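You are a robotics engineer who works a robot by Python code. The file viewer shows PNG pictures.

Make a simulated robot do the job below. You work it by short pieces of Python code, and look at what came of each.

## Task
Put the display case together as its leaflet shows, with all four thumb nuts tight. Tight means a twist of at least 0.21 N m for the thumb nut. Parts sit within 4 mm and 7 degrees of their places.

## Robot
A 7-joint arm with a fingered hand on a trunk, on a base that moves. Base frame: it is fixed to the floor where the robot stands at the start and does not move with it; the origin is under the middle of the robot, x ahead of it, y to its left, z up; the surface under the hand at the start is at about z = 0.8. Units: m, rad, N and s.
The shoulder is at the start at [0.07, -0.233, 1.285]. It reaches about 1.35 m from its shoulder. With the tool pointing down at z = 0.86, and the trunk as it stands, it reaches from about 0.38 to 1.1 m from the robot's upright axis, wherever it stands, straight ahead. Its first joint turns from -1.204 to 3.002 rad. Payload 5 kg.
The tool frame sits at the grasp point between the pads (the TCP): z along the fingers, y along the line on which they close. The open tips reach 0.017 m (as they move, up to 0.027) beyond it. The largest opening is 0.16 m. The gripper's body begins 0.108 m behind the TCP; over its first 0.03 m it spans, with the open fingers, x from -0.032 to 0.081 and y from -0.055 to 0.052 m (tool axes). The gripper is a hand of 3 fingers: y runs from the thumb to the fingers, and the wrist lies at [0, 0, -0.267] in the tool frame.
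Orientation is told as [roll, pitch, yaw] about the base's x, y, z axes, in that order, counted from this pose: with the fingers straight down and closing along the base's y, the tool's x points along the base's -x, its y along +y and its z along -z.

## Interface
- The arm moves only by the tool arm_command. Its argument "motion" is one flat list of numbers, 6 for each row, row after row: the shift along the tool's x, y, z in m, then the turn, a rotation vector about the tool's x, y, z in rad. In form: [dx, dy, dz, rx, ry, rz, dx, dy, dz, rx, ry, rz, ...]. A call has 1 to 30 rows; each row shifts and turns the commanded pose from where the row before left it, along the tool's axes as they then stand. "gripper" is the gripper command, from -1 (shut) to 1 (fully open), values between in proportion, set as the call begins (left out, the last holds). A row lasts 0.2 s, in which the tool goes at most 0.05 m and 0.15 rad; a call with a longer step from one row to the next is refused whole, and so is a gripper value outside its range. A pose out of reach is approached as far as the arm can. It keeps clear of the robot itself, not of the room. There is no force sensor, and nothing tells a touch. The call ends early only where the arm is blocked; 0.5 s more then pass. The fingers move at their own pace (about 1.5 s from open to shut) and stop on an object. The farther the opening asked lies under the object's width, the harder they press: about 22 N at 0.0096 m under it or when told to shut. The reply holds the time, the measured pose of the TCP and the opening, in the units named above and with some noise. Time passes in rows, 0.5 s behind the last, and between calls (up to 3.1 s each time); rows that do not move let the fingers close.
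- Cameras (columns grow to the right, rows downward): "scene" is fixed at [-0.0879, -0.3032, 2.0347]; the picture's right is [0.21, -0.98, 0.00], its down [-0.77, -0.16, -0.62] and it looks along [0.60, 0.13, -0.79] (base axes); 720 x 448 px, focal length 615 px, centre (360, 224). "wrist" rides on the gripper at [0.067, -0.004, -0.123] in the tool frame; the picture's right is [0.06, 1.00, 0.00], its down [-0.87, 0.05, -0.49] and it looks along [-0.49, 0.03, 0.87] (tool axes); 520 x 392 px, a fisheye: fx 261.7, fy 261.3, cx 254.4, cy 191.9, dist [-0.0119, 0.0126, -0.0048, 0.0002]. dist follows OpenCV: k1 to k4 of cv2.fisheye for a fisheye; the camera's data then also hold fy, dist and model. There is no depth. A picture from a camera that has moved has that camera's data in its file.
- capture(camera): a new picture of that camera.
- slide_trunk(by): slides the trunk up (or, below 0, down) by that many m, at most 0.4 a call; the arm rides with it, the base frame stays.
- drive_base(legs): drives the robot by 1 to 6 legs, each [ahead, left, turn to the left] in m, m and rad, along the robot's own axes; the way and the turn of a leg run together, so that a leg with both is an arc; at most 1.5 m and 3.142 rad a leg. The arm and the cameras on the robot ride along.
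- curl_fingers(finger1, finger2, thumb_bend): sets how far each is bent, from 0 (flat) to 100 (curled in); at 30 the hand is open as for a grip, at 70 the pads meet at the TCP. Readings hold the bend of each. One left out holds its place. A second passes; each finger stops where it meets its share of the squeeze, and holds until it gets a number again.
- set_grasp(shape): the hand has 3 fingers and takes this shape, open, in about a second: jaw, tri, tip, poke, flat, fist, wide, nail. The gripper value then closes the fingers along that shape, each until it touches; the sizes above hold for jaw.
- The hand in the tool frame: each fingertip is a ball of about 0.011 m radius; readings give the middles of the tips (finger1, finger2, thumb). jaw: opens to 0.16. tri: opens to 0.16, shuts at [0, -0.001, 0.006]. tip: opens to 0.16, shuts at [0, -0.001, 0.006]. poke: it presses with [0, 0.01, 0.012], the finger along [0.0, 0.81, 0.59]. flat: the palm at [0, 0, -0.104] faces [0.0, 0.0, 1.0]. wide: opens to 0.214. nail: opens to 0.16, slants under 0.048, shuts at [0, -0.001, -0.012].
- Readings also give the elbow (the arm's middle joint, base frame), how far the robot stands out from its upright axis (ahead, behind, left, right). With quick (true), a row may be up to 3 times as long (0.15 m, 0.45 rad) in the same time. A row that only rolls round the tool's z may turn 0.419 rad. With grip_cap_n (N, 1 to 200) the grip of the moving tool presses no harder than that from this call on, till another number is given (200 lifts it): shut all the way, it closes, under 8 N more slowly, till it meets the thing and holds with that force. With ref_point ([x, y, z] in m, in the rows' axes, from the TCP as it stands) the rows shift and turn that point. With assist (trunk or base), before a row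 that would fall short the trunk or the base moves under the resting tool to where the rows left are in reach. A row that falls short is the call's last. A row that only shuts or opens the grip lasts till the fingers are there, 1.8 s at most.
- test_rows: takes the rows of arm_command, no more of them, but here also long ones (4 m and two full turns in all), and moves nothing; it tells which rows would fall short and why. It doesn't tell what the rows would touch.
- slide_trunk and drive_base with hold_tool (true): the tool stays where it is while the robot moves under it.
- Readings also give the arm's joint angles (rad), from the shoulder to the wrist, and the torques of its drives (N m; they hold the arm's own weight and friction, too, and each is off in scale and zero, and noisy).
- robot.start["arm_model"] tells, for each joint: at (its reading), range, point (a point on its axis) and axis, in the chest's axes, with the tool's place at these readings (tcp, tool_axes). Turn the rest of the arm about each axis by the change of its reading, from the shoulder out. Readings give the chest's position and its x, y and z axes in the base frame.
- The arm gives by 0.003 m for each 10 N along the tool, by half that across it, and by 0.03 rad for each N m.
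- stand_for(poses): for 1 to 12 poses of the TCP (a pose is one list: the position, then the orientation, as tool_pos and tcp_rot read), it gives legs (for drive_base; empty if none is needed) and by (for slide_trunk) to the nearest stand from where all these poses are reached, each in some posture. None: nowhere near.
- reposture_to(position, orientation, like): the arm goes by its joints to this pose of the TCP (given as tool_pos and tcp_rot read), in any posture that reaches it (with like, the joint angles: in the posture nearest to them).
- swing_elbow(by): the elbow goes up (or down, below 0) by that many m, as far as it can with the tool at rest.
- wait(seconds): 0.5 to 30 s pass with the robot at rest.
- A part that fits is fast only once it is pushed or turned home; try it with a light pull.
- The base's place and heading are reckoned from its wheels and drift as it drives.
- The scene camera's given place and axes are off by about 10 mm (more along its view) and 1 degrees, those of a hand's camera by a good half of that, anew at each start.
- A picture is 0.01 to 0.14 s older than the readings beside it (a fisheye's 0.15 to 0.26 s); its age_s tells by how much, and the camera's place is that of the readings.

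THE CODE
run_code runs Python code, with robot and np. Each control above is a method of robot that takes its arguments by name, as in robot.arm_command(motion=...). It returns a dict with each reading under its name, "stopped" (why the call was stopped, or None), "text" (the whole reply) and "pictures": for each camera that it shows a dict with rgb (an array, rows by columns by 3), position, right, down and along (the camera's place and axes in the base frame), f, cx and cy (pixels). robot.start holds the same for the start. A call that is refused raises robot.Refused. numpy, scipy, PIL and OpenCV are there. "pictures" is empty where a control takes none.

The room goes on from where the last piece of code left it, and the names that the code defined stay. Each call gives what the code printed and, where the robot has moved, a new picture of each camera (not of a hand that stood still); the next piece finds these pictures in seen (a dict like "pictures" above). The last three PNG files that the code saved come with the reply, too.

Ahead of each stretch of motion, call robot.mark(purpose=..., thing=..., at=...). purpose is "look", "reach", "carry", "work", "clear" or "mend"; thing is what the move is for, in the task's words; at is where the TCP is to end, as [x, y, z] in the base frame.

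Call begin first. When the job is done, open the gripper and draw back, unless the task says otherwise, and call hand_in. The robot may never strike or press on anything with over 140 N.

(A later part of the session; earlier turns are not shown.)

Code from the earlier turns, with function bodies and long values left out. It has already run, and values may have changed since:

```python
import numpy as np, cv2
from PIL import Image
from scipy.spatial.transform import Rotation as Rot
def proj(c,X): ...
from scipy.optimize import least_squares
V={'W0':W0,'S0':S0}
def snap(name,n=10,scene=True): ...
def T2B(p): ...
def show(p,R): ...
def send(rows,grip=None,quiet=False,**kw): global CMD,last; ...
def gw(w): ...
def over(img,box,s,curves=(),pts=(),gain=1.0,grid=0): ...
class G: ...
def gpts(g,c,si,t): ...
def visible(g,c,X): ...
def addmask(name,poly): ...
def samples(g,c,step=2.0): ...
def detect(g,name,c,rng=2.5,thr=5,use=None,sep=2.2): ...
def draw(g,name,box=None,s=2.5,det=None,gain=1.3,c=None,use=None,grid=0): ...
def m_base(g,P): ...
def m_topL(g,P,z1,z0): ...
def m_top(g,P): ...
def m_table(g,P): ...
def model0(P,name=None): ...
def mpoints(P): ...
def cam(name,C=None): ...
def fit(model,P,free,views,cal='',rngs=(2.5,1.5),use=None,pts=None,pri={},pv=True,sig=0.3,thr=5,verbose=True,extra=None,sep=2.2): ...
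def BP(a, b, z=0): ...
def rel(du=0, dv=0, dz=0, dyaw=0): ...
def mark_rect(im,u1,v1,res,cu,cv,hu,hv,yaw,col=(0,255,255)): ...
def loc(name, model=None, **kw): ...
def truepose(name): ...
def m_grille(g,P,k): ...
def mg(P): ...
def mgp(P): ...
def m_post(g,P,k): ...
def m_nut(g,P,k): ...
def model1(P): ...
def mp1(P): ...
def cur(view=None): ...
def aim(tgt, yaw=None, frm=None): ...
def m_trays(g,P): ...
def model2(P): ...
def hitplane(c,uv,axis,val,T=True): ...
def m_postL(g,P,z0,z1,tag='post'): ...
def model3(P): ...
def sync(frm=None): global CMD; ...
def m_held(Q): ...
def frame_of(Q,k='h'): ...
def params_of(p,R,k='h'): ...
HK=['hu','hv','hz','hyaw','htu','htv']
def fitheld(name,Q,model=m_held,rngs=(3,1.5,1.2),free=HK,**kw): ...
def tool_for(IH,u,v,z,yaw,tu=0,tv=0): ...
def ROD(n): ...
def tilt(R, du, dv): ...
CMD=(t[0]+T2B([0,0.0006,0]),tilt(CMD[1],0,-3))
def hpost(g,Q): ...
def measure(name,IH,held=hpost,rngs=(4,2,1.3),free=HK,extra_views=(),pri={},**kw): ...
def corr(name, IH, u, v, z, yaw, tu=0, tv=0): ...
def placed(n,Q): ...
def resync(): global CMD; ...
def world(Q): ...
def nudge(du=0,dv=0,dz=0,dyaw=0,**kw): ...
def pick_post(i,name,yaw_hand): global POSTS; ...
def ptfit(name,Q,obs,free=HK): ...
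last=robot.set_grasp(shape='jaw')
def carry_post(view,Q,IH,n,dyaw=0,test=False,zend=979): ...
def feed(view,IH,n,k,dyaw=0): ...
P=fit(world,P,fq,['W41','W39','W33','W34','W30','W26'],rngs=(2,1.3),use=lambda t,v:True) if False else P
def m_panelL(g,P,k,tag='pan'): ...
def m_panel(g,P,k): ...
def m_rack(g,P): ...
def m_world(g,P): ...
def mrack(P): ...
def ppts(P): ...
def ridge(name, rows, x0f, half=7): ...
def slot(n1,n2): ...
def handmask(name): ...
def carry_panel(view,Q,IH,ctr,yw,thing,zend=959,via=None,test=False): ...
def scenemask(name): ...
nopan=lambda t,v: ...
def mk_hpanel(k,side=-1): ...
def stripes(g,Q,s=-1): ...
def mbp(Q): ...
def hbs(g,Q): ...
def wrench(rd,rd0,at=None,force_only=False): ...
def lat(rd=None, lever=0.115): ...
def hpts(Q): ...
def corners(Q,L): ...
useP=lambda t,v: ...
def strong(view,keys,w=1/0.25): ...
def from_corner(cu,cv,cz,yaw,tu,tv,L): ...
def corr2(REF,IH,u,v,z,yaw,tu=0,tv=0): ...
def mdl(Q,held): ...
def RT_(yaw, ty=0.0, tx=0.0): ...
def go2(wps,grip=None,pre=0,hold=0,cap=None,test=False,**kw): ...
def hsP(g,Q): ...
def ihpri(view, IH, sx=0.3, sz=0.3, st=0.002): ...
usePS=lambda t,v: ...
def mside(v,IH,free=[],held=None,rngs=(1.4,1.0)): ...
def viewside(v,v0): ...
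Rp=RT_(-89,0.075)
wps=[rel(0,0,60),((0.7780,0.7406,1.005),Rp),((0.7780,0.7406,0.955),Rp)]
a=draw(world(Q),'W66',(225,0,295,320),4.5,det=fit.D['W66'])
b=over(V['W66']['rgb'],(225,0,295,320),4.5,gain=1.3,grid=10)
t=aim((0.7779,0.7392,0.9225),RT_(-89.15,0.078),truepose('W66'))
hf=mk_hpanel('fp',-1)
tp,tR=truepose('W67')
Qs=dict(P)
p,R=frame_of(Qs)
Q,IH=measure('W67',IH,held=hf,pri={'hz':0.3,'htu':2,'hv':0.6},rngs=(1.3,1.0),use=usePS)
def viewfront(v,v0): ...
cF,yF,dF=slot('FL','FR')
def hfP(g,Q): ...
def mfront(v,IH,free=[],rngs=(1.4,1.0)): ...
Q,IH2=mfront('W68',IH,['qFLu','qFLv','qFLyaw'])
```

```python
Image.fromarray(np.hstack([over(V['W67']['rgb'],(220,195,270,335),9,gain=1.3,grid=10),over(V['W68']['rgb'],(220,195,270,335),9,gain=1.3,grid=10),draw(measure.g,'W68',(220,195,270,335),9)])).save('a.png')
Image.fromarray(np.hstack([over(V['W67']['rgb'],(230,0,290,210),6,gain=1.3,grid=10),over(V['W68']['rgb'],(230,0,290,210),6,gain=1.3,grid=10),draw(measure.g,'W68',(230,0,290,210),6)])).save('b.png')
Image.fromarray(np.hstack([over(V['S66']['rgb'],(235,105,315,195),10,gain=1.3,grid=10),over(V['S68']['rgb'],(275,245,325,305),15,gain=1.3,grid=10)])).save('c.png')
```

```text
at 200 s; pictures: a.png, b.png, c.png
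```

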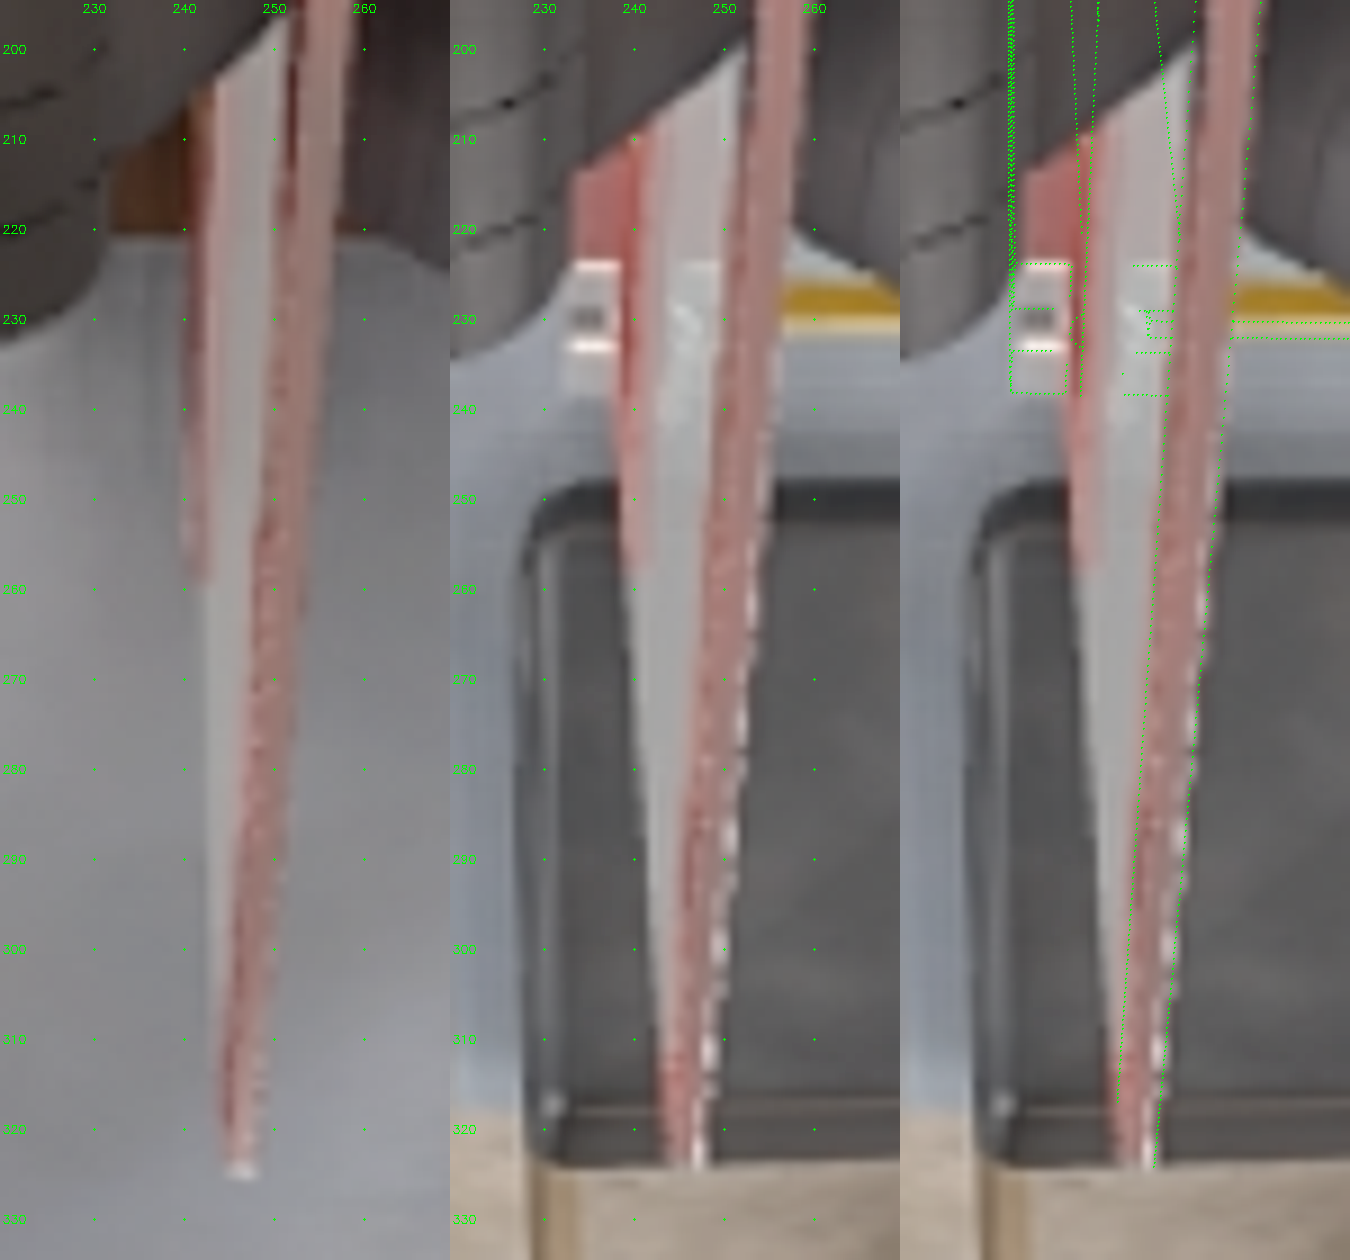

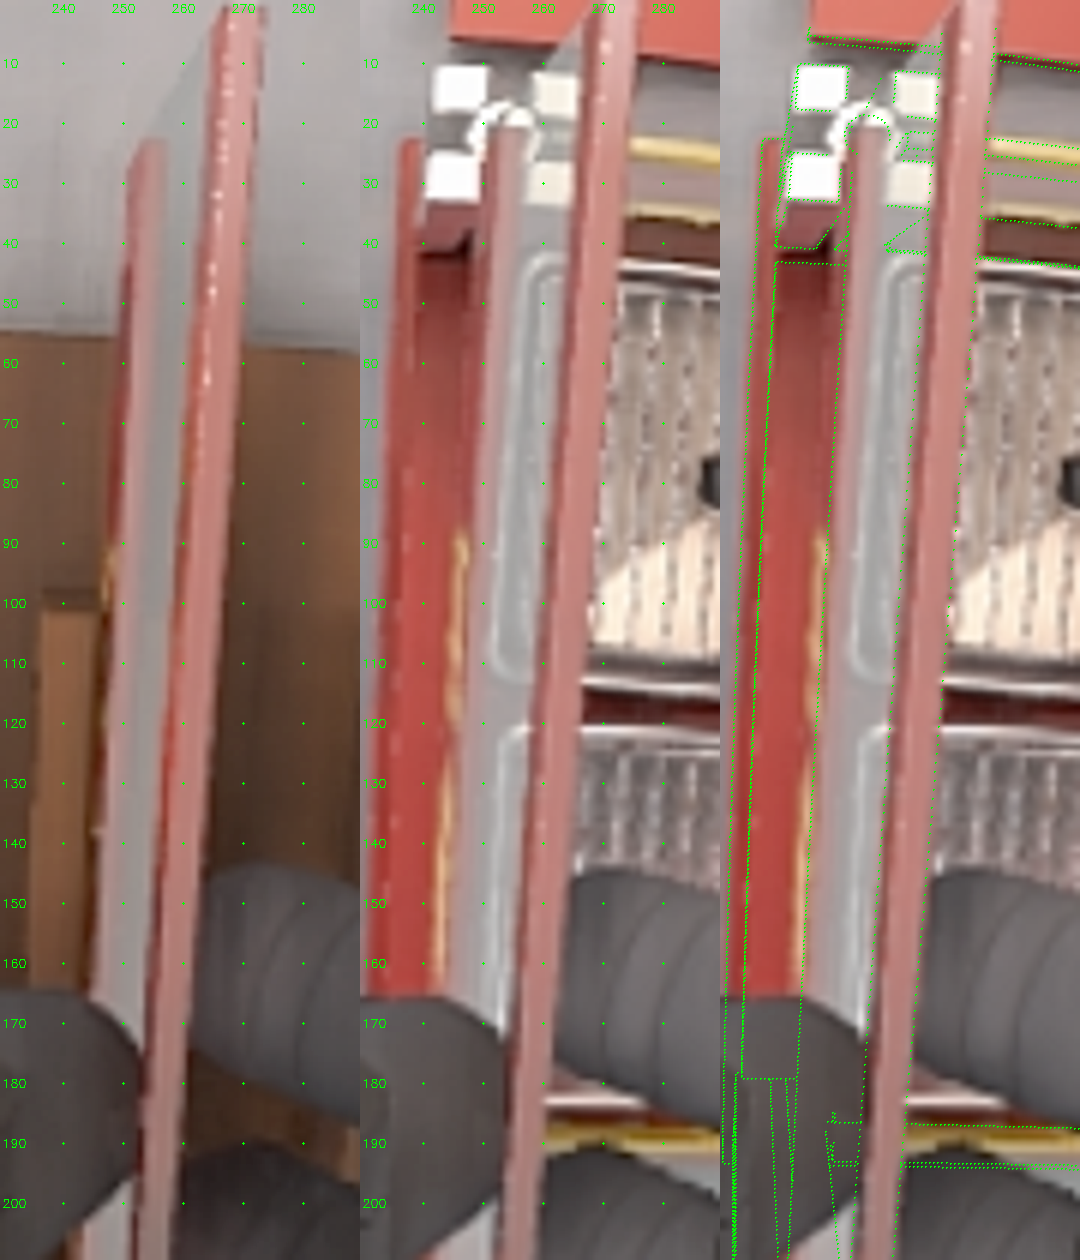

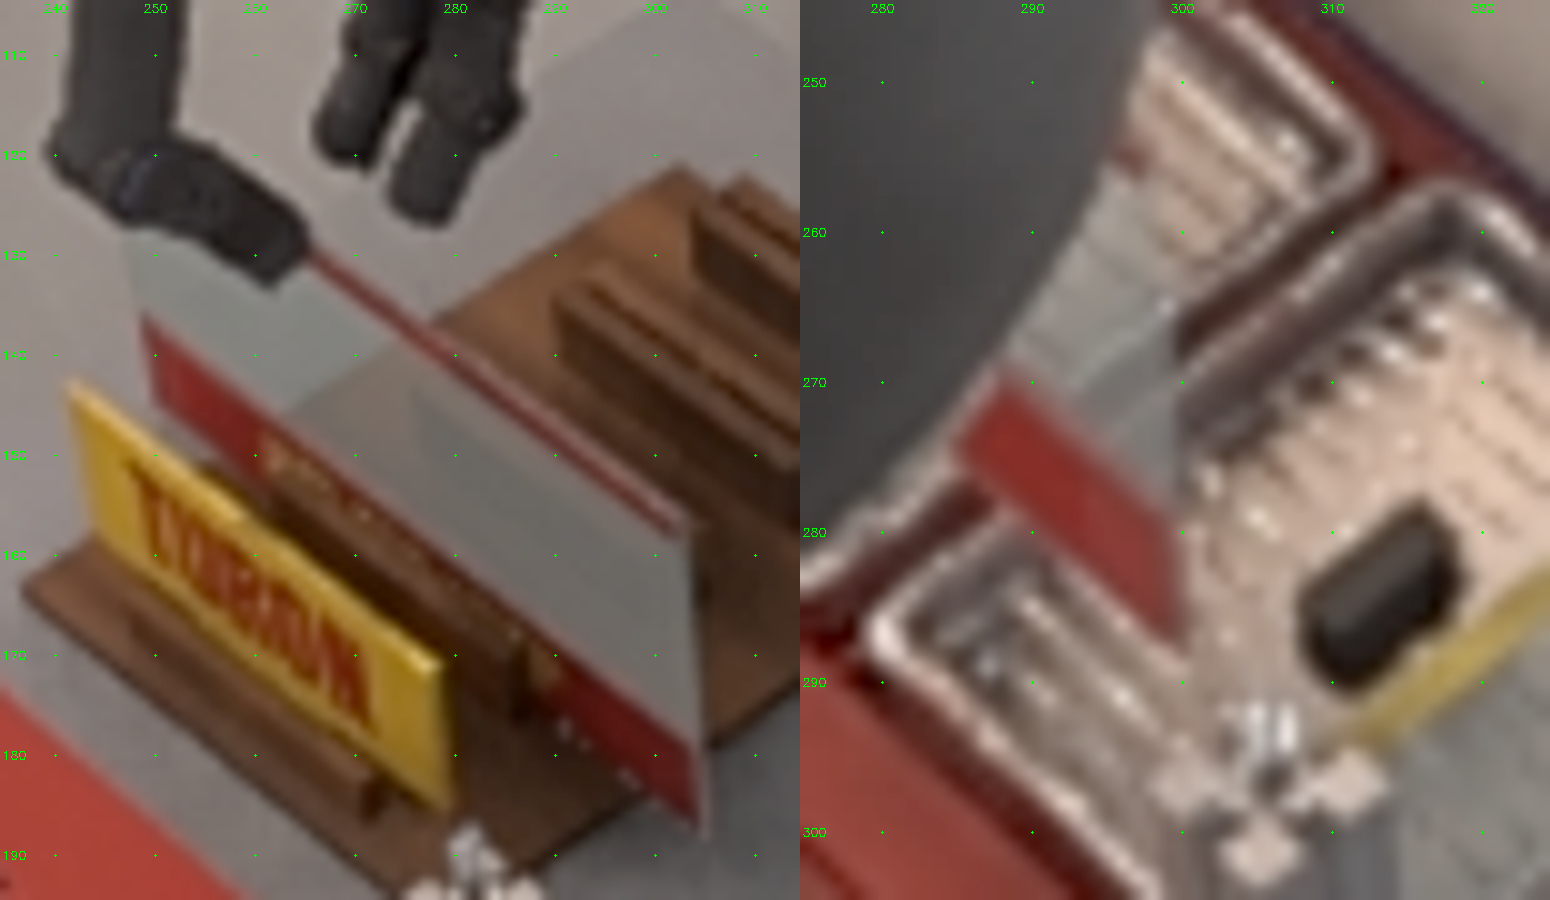

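```python
def inhand_px(IH,loc_pts,view):
    tp,tR=truepose(view); Qx=dict(P); Qx.update(params_of(tp+tR@IH[0],tR@IH[1])); g=G().fr(*[Qx[k] for k in HK]); return proj(cam(view),g.X(loc_pts))
Lf=P['Lf']; LP=np.array([(0,Lf-0.7,32),(0,-Lf+0.7,32),(0,-Lf,121.)])
IH67=IH; px0=inhand_px(IH67,LP,'W67'); print(px0)
def shiftIH(IH,dx,dz,th):
    # turn about tool y through the pinch, then shift (mm, mrad)
    R=Rot.from_rotvec([0,th*1e-3,0]).as_matrix(); c=np.array([0,0,0.006]); return (c+R@(IH[0]-c)+np.array([dx,0,dz])*1e-3,R@IH[1])
def solveIH(d):
    f=lambda x:np.r_[(inhand_px(shiftIH(IH67,*x),LP,'W67')[:,1]-px0[:,1]-d)/0.3,x[0]/1.0,x[1]/0.7,x[2]/15]
    s=least_squares(f,[0,0,0.]); print(s.x.round(2),s.fun.round(2)); return shiftIH(IH67,*s.x)
IHc=solveIH(np.array([-2.1,-1.5,-1.3])); print(IHc[0]*1e3)
Q,IH2=mfront('W68',IHc,['qFLu','qFLv','qFLyaw'],rngs=(2.2,1.4,1.0))
viewfront('W68','W67')
Image.fromarray(draw(measure.g,'S68',(275,245,325,305),15)).save('b.png')
```

```text
[[255.34330402  23.37627934]
 [242.09773648 256.97240456]
 [246.03809453 324.90386434]]
[ 0.85 -0.23  8.83] [ 0.3  -0.17  0.01  0.85 -0.33  0.59]
[-14.08120309  -7.48148748 116.20957582]
hu 500.80(0.23), hv 400.54(0.33), hz 975.30(0.37), hyaw 0.51(0.08), htu 11.30(2.10), htv -6.47(1.74), qFLu 500.68(0.18), qFLv 524.43(0.19), qFLyaw 0.32(0.68)
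   W68 n 794 med 0.24 in 0.81 [-0.8  1.  -0.3  0.2  0.2  0.3]
tool uvz [ 499.1  414.1 1091.8] yaw -89.45 zaxis(u,v) [71.6  4.9] mrad | in hand [-14.08  -6.76 116.21]
[[501.9 283.1 974. ]
 [499.7 518.  976.6]]
at 200 s; pictures: a.png, b.png
```

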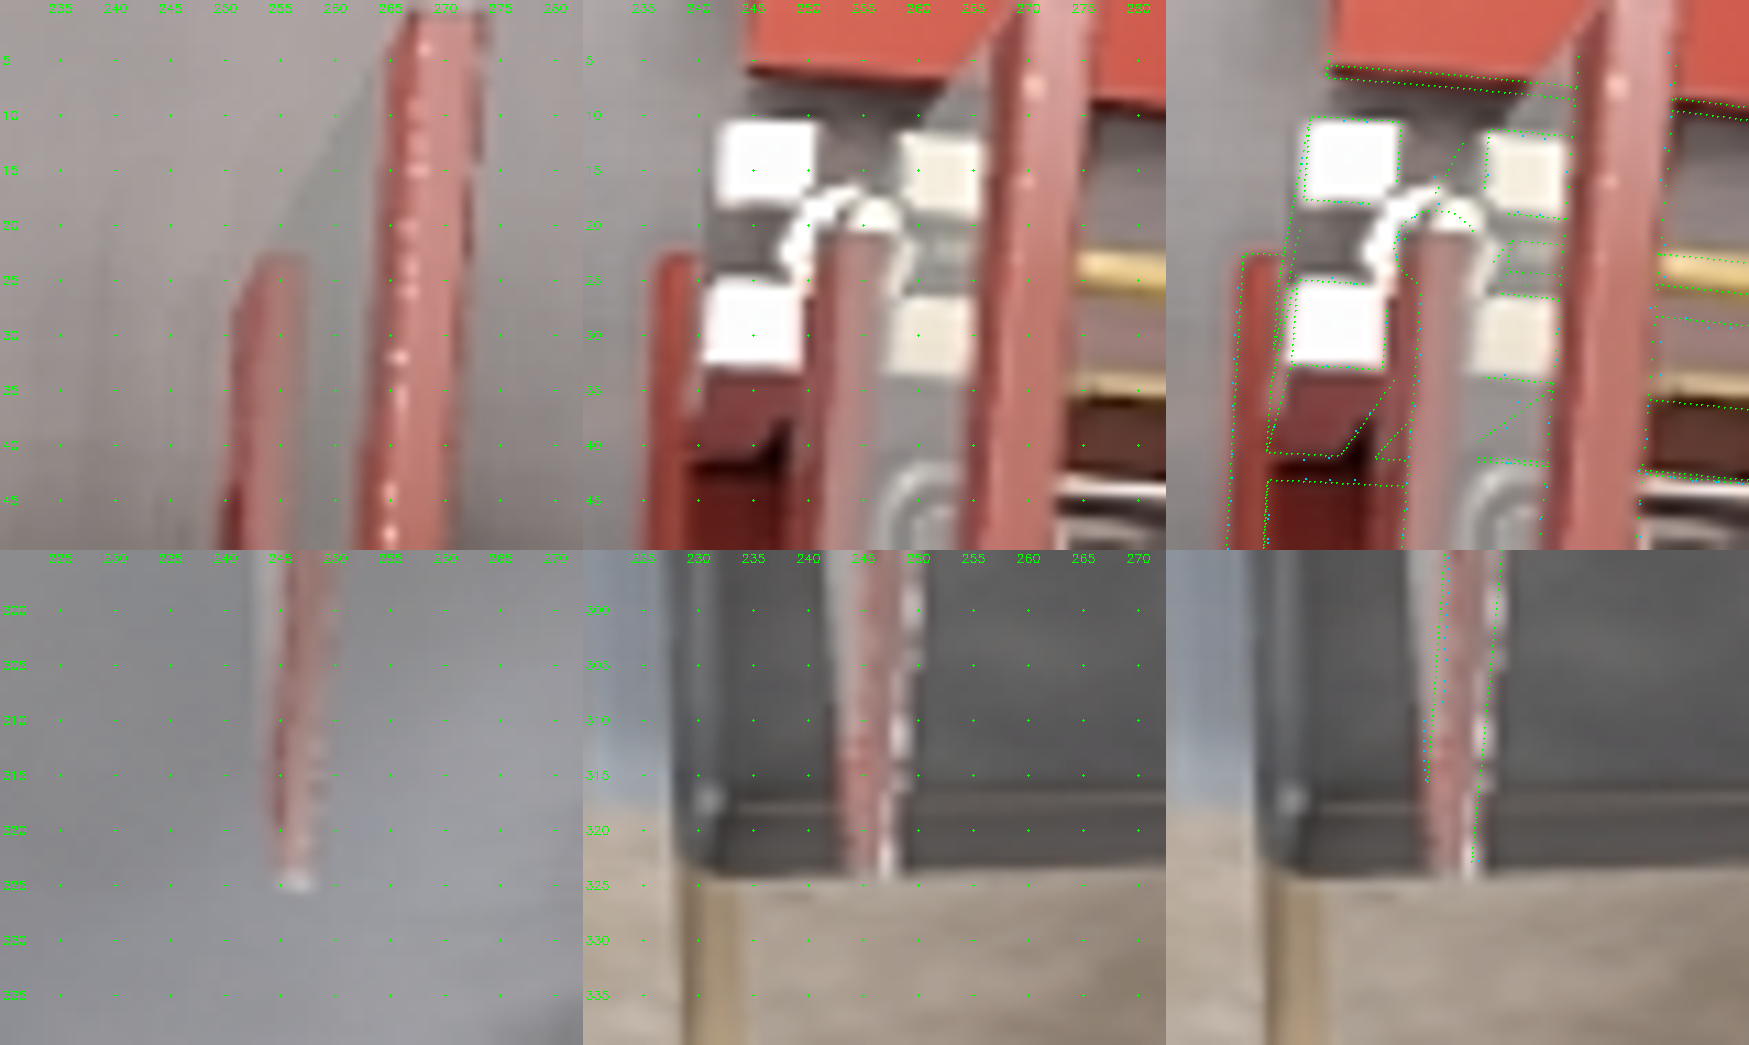

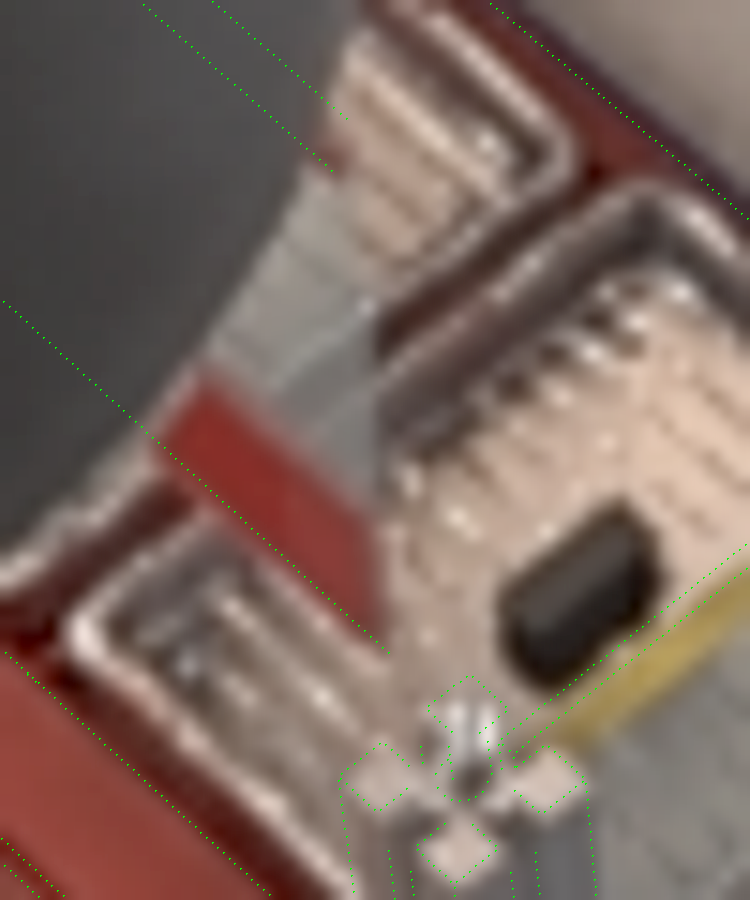

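```python
def linefit(view,Q,obs,free):
    # obs: (local p0, local p1, pixel on that edge)
    c=cam(view)
    def f(x):
        q=dict(Q); q.update(zip(free,x)); g=G().fr(*[q[k] for k in HK]); r=[]
        for a,b,uv in obs:
            t=np.linspace(0,1,400)[:,None]; pp=proj(c,g.X(np.array(a)*(1-t)+np.array(b)*t)); i=np.argmin(np.linalg.norm(pp[:-1]-uv,axis=1)); d=pp[i+1]-pp[i]; d/=np.linalg.norm(d); e=np.array(uv)-pp[i]; r.append(d[0]*e[1]-d[1]*e[0])
        return np.r_[r,(x-[Q[k] for k in free])*0.01]
    s=least_squares(f,[Q[k] for k in free],diff_step=1e-5); Q=dict(Q); Q.update(zip(free,s.x)); print({k:round(Q[k],2) for k in HK},s.fun[:len(obs)].round(2))
    p,R=frame_of(Q); tp,tR=truepose(view); return Q,(tR.T@(p-tp),tR.T@R)
eb=((-1.6,-Lf,0),(-1.6,Lf,0)); et=((1.6,-Lf,121),(1.6,Lf,121)); el=((-1.6,-Lf,113),(-1.6,Lf,113))
Q,IH2=linefit('W68',Q,[eb+((249.6,30),),eb+((237.7,230),),et+((275.7,6),),et+((255.7,240),),et+((249.0,318),),el+((266.0,10),)],['hu','hyaw','htv'])
print(IH2[0]*1e3,corners(Q,Lf))
g=mdl(Q,hfP)
Image.fromarray(np.hstack([draw(g,'W68',(230,0,290,110),10),draw(g,'W68',(215,200,275,310),10)])).save('a.png')
```

```text
{'hu': np.float64(498.27), 'hv': np.float64(400.54), 'hz': np.float64(975.3), 'hyaw': np.float64(0.68), 'htu': np.float64(11.3), 'htv': np.float64(16.96)} [ 0.47 -0.63 -0.05 -0.11  0.54 -0.16]
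[-14.057093    -9.27997937 116.02999459] [[499.7 283.1 973.9]
 [496.9 518.  976.6]]
at 200 s; pictures: a.png
```

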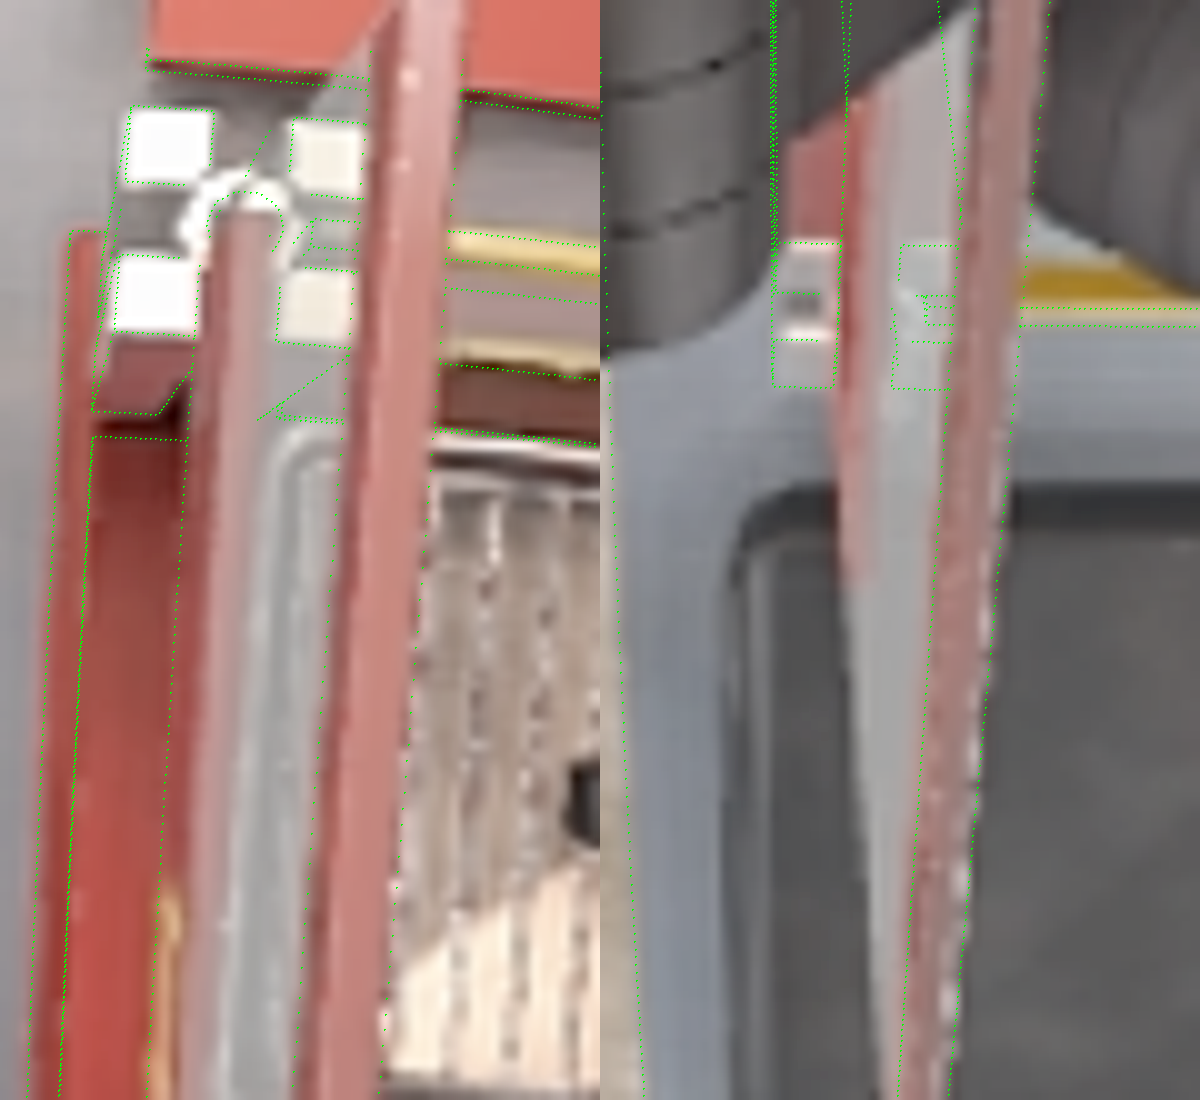

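```python
P.update(qFLu=500.3,qFLv=524.35,qFRu=503.4)
IH=IH2; REF=(CMD,truepose('W68'))
a=corr2(REF,IH,501.9,399.6,968,0.7,0,0); b=corr2(REF,IH,501.9,399.6,955.3,0.7,0,0)
go2([a,b],v=0.009,hold=2)
snap('69'); scenemask('S69')
def mfront2(v,IH,v0):
    def md(Q):
        tp,tR=truepose(v); q=dict(Q); q.update(params_of(tp+tR@IH[0],tR@IH[1])); return mdl(q,hfP)
    loc(v,world,use=usePS,verbose=False)
    Q=fit(md,P,['qFLu','qFLv','qFLyaw','qFRu','qFRv'],[v],rngs=(1.6,1.1),use=lambda t,v:not t.startswith(('pan','oh','hb')),pri={'qFRu':(P['qFRu'],1),'qFRv':(P['qFRv'],1)})
    tp,tR=truepose(v); Q.update(params_of(tp+tR@IH[0],tR@IH[1])); print({k:round(Q[k],2) for k in HK}); print(corners(Q,Lf)); g=md(Q)
    ims=[np.vstack([over(V[x]['rgb'],(230,0,283,50),11,gain=1.0,grid=5),over(V[x]['rgb'],(220,220,273,275),11,gain=1.3,grid=5)]) for x in (v0,v)]
    ims.append(np.vstack([draw(g,v,(230,0,283,50),11,gain=1.0,det=fit.D[v]),draw(g,v,(220,220,273,275),11,det=fit.D[v])]))
    Image.fromarray(np.hstack(ims)).save('a.png'); return Q,g
Q,g=mfront2('W69',IH,'W68')
Image.fromarray(np.hstack([draw(g,'S69',(275,250,325,310),14),over(V['S69']['rgb'],(275,250,325,310),14,gain=1.3)])).save('b.png')
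```

```text
t 201.2 cmd  uvz [ 502.3  416.7 1072.1] yaw -89.18 zaxis(u,v) [88.  -6.7] mrad
   meas uvz [ 504.1  415.8 1069.4] yaw -89.40 zaxis(u,v) [91. -8.] mrad w 0.0 bend [71.0, 71.0, 70.0]
   q [0.574, 2.227, -0.696, 2.354, -1.159, 0.269, 2.957] tau [0.53, 48.86, 14.63, -7.45, 0.11, -0.35, 0.15]
qFLu 500.25(0.17), qFLv 524.33(0.16), qFLyaw 0.41(0.55), qFRu 503.61(0.25), qFRv 275.07(0.39)
   W69 n 581 med 0.25 in 0.79 [-0.4  1.5  0.4  1.   0.4 -0.1]
{'hu': np.float64(503.08), 'hv': np.float64(399.82), 'hz': np.float64(954.37), 'hyaw': np.float64(0.68), 'htu': np.float64(0.32), 'htv': np.float64(0.09)}
[[504.5 282.3 954.3]
 [501.7 517.3 954.4]]
at 201 s; pictures: scene, wrist, a.png, b.png
```

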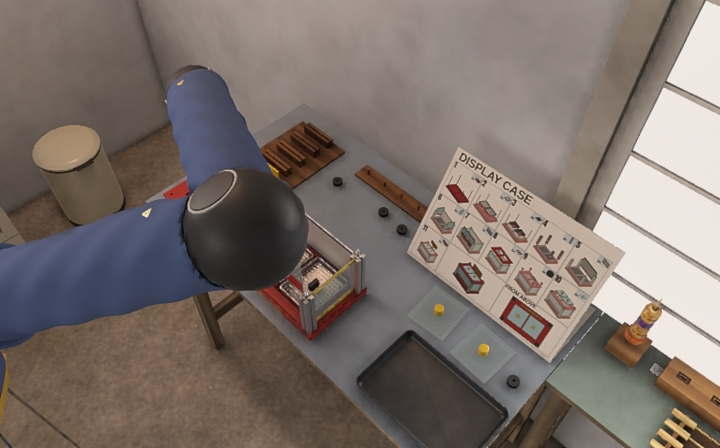

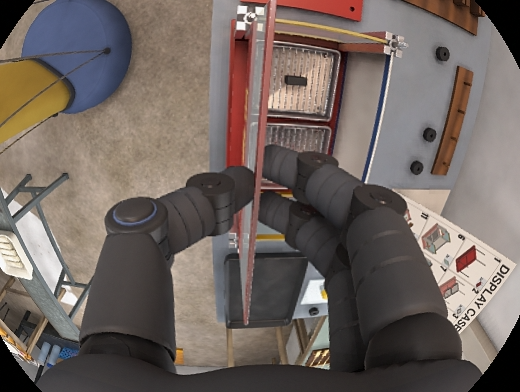

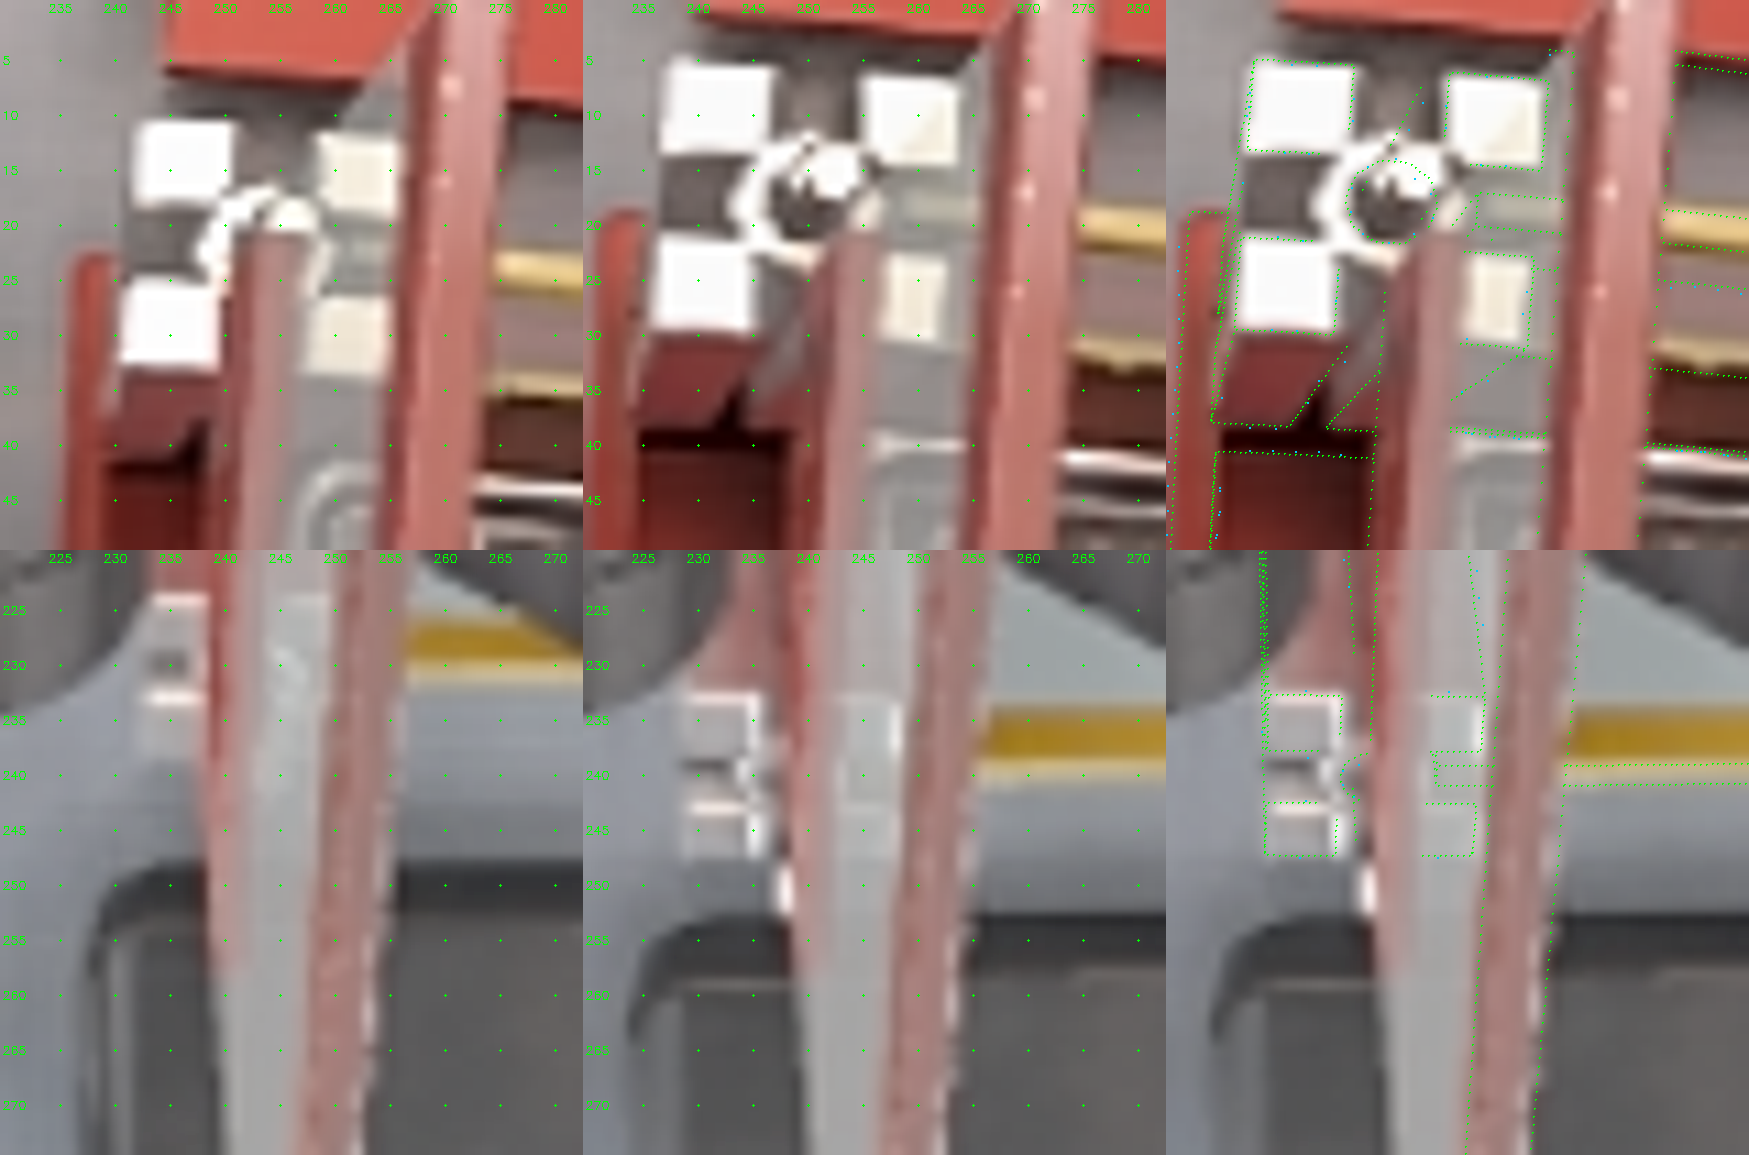

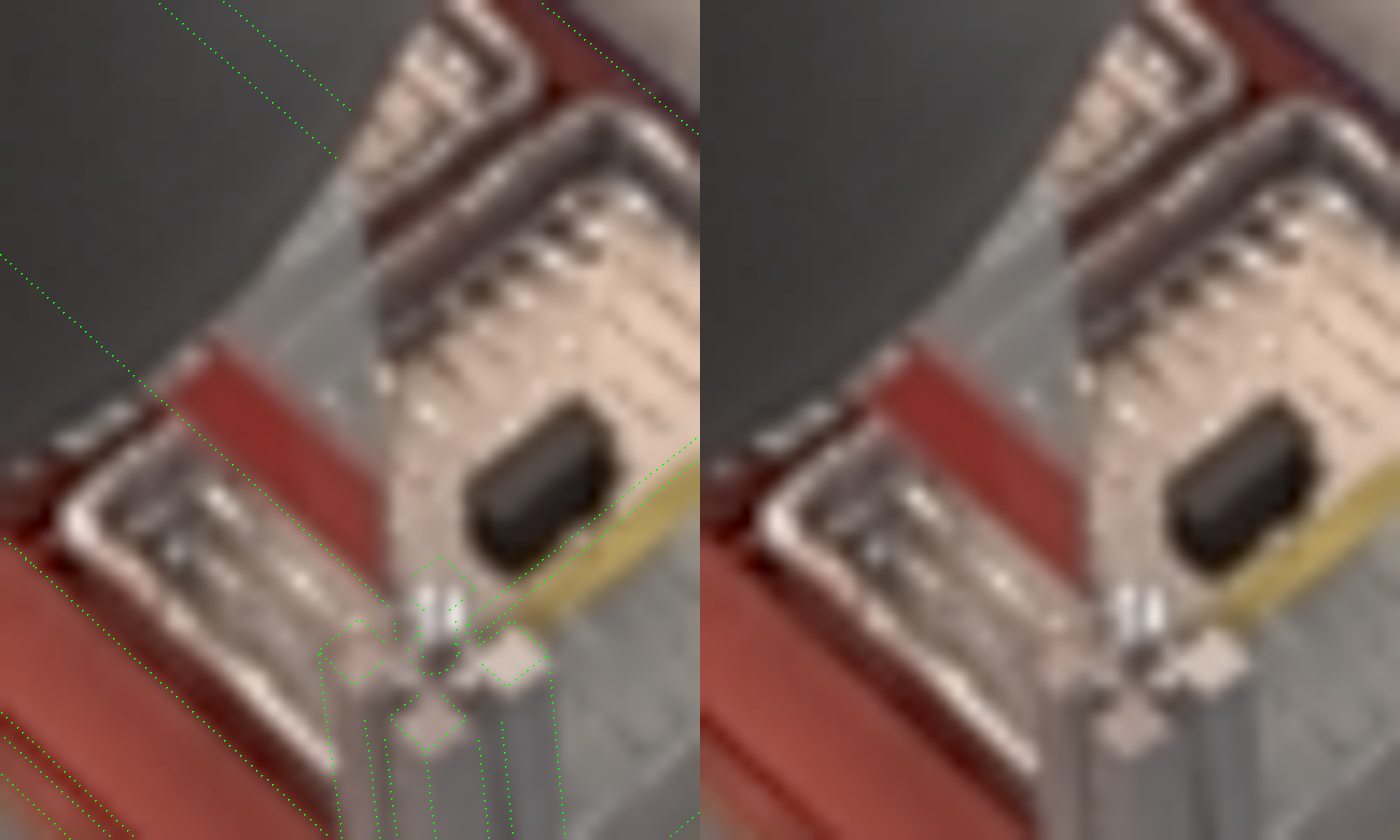

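```python
P.update({k:Q[k] for k in('qFLu','qFLv','qFLyaw','qFRu','qFRv')})
rd0=last
go2([rel(-0.9,-0.1,-2.5),rel(-1.0,-0.1,-11)],v=0.004,hold=2)
snap('70'); print(lat(),wrench(last,rd0))
Q,g=mfront2('W70',IH,'W69')
Image.fromarray(np.hstack([draw(g,'S70',(275,250,325,310),14),over(V['S70']['rgb'],(275,250,325,310),14,gain=1.3)])).save('b.png')
```

```text
t 202.3 cmd  uvz [ 501.3  416.6 1061.1] yaw -89.18 zaxis(u,v) [88.  -6.7] mrad
   meas uvz [ 501.   417.6 1062.5] yaw -89.51 zaxis(u,v) [90.9 -8.2] mrad w 0.0 bend [71.0, 71.0, 70.0]
   q [0.572, 2.217, -0.709, 2.36, -1.154, 0.25, 2.964] tau [0.49, 45.15, 14.43, -6.01, 1.58, 0.21, 0.03]
[-0.  -3.4] ([array([ 0.57, -3.81,  4.22]), array([-0.18, -0.1 , -0.14])], array([-0.3,  0.3,  0. ,  0. ,  0.1,  0. ,  0. ]))
qFLu 500.61(0.17), qFLv 525.15(0.16), qFLyaw 0.98(0.54), qFRu 504.01(0.20), qFRv 274.62(0.38)
   W70 n 588 med 0.27 in 0.77 [-1.2  0.2  1.1  1.1 -0.2 -1.1]
{'hu': np.float64(501.08), 'hv': np.float64(400.11), 'hz': np.float64(946.09), 'hyaw': np.float64(0.66), 'htu': np.float64(-1.36), 'htv': np.float64(-0.69)}
[[502.4 282.6 946.3]
 [499.7 517.6 945.9]]
at 202 s; pictures: scene, wrist, a.png, b.png
```

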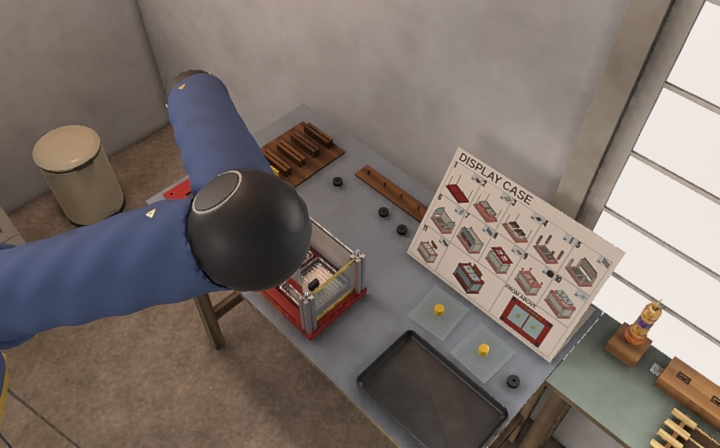

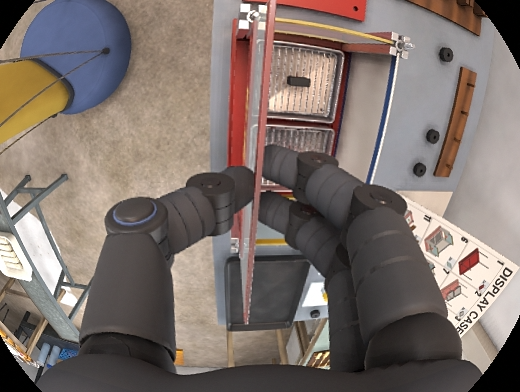

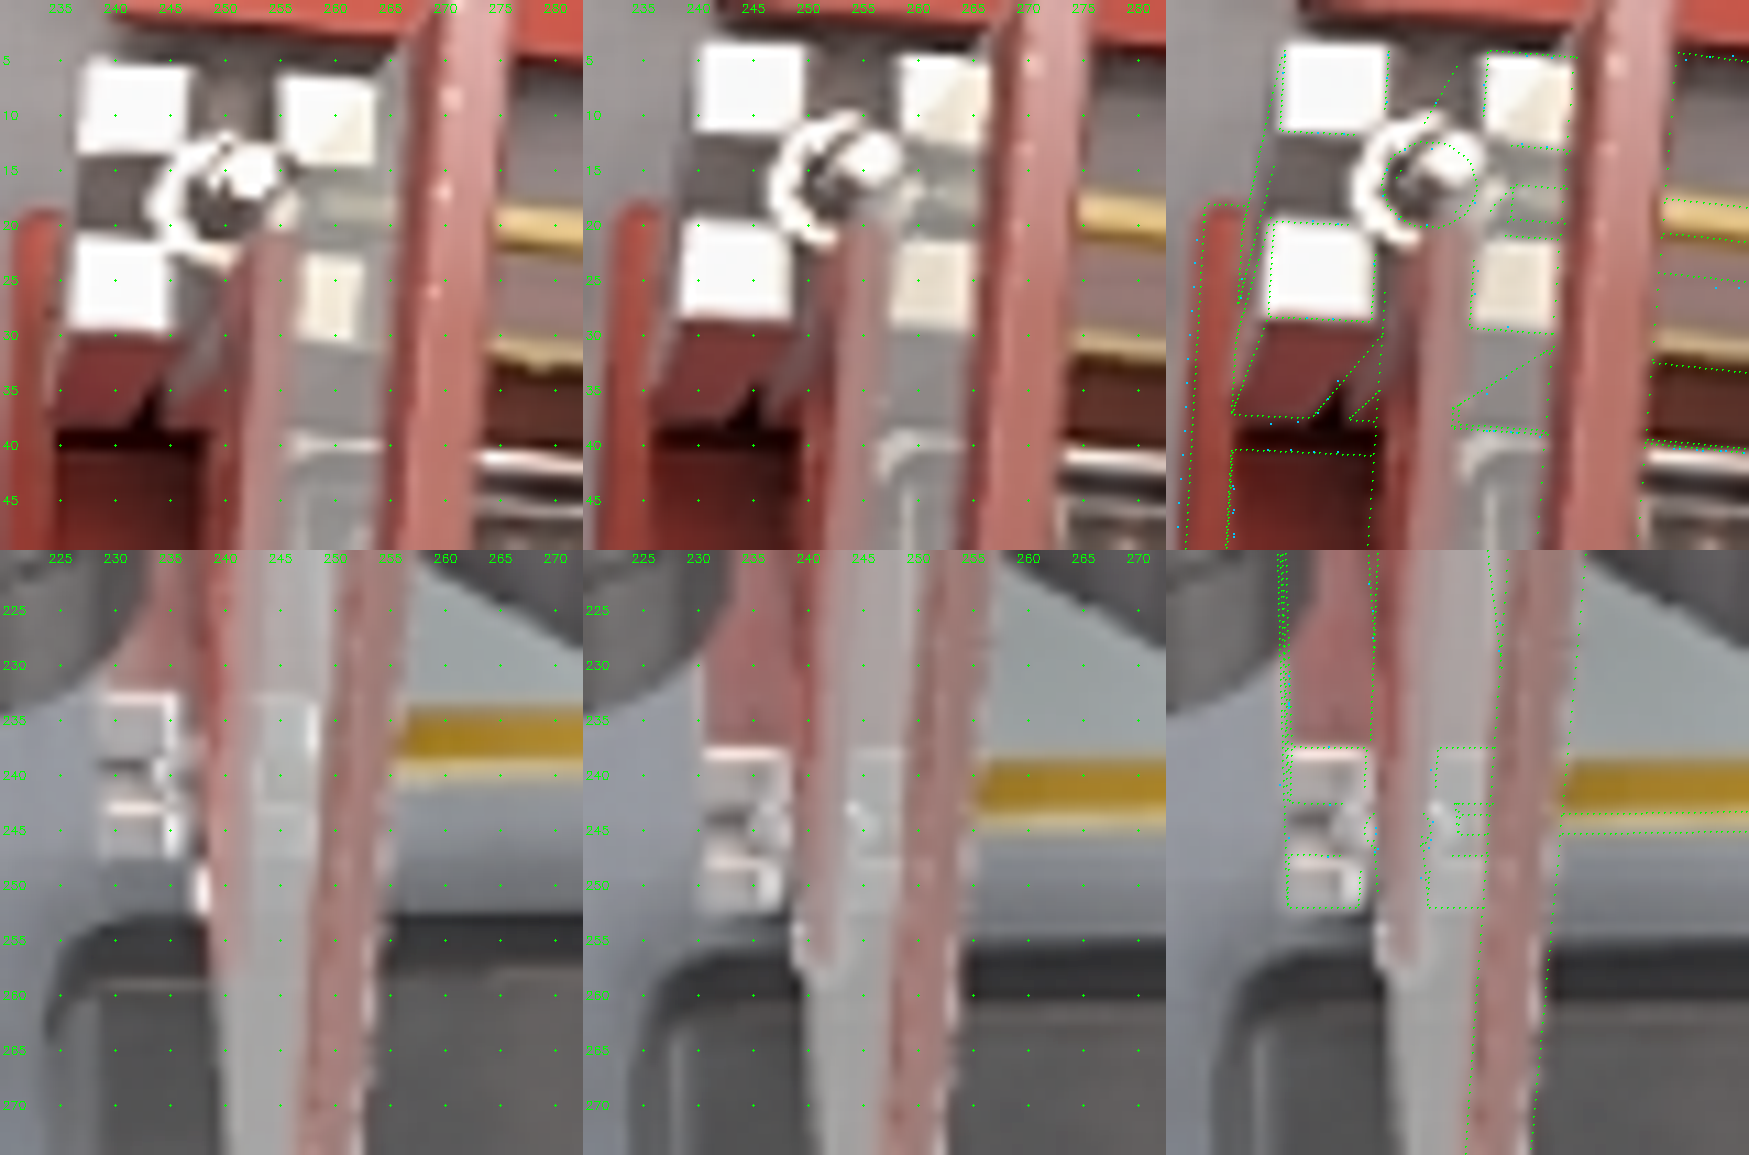

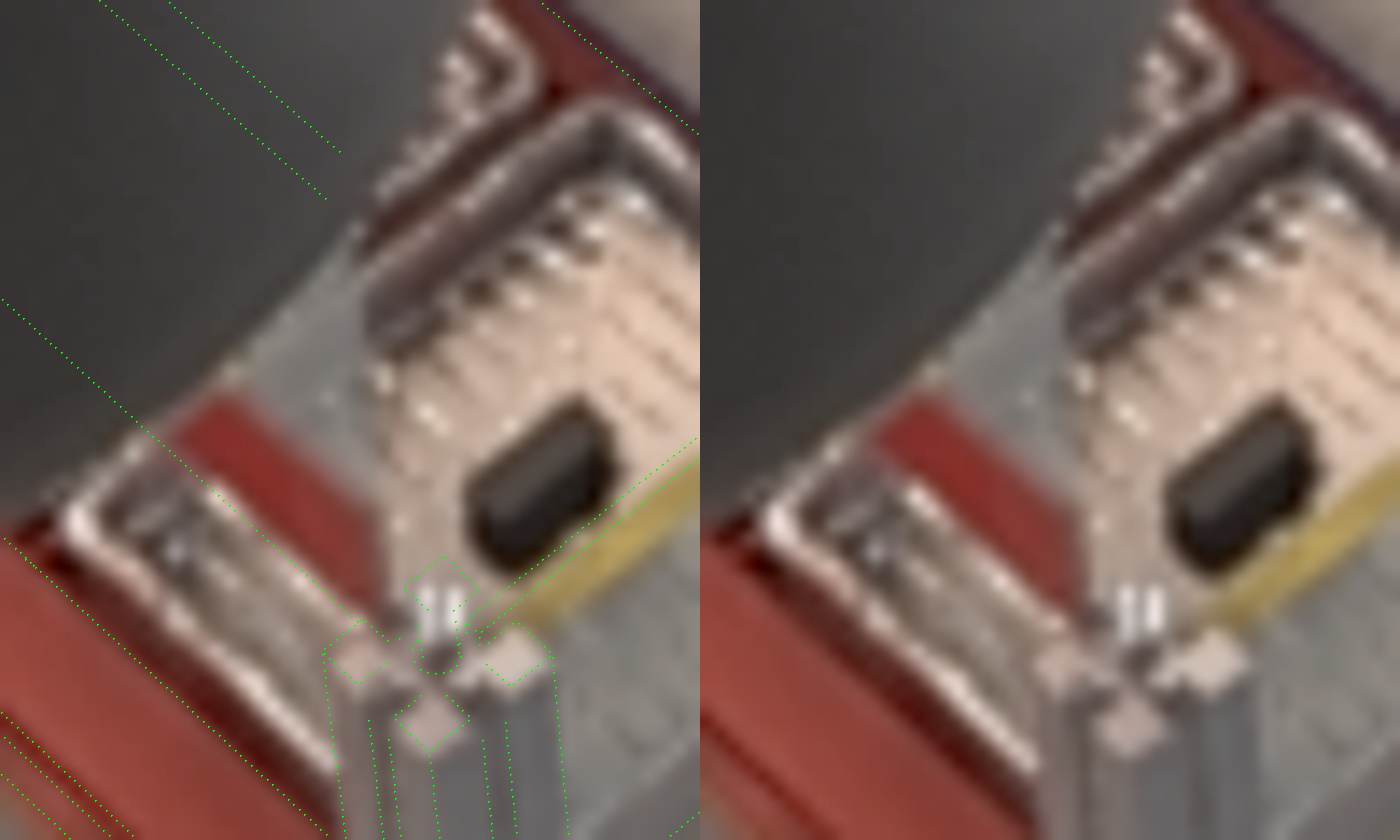

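```python
go2([rel(0.5,-1.4,0),rel(0.7,-1.4,-6)],v=0.003,blend=0,hold=2)
snap('71'); print(lat(),wrench(last,rd0))
Q,g=mfront2('W71',IH,'W70')
Image.fromarray(np.hstack([draw(g,'S71',(275,250,325,310),14),over(V['S71']['rgb'],(275,250,325,310),14,gain=1.3)])).save('b.png')
```

```text
t 203.4 cmd  uvz [ 502.   415.2 1055.1] yaw -89.18 zaxis(u,v) [88.  -6.7] mrad
   meas uvz [ 502.1  415.9 1054.3] yaw -89.40 zaxis(u,v) [91. -8.] mrad w 0.0 bend [71.0, 71.0, 70.0]
   q [0.574, 2.21, -0.726, 2.36, -1.147, 0.234, 2.962] tau [0.52, 50.21, 14.62, -6.97, 0.02, -0.23, 0.13]
[-0.6  0.1] ([array([ 2.04,  2.13, -1.16]), array([-0.71,  0.42, -0.09])], array([ 0.4, -0.3, -0. , -0. , -0.1, -0. , -0. ]))
qFLu 500.73(0.16), qFLv 524.66(0.16), qFLyaw 1.41(0.52), qFRu 504.15(0.18), qFRv 275.70(0.39)
   W71 n 594 med 0.25 in 0.79 [-1.5  1.6  0.3  1.   0.   0.9]
{'hu': np.float64(501.98), 'hv': np.float64(399.5), 'hz': np.float64(937.81), 'hyaw': np.float64(0.7), 'htu': np.float64(-0.49), 'htv': np.float64(0.19)}
[[503.4 282.  937.9]
 [500.6 517.  937.7]]
at 203 s; pictures: scene, wrist, a.png, b.png
```

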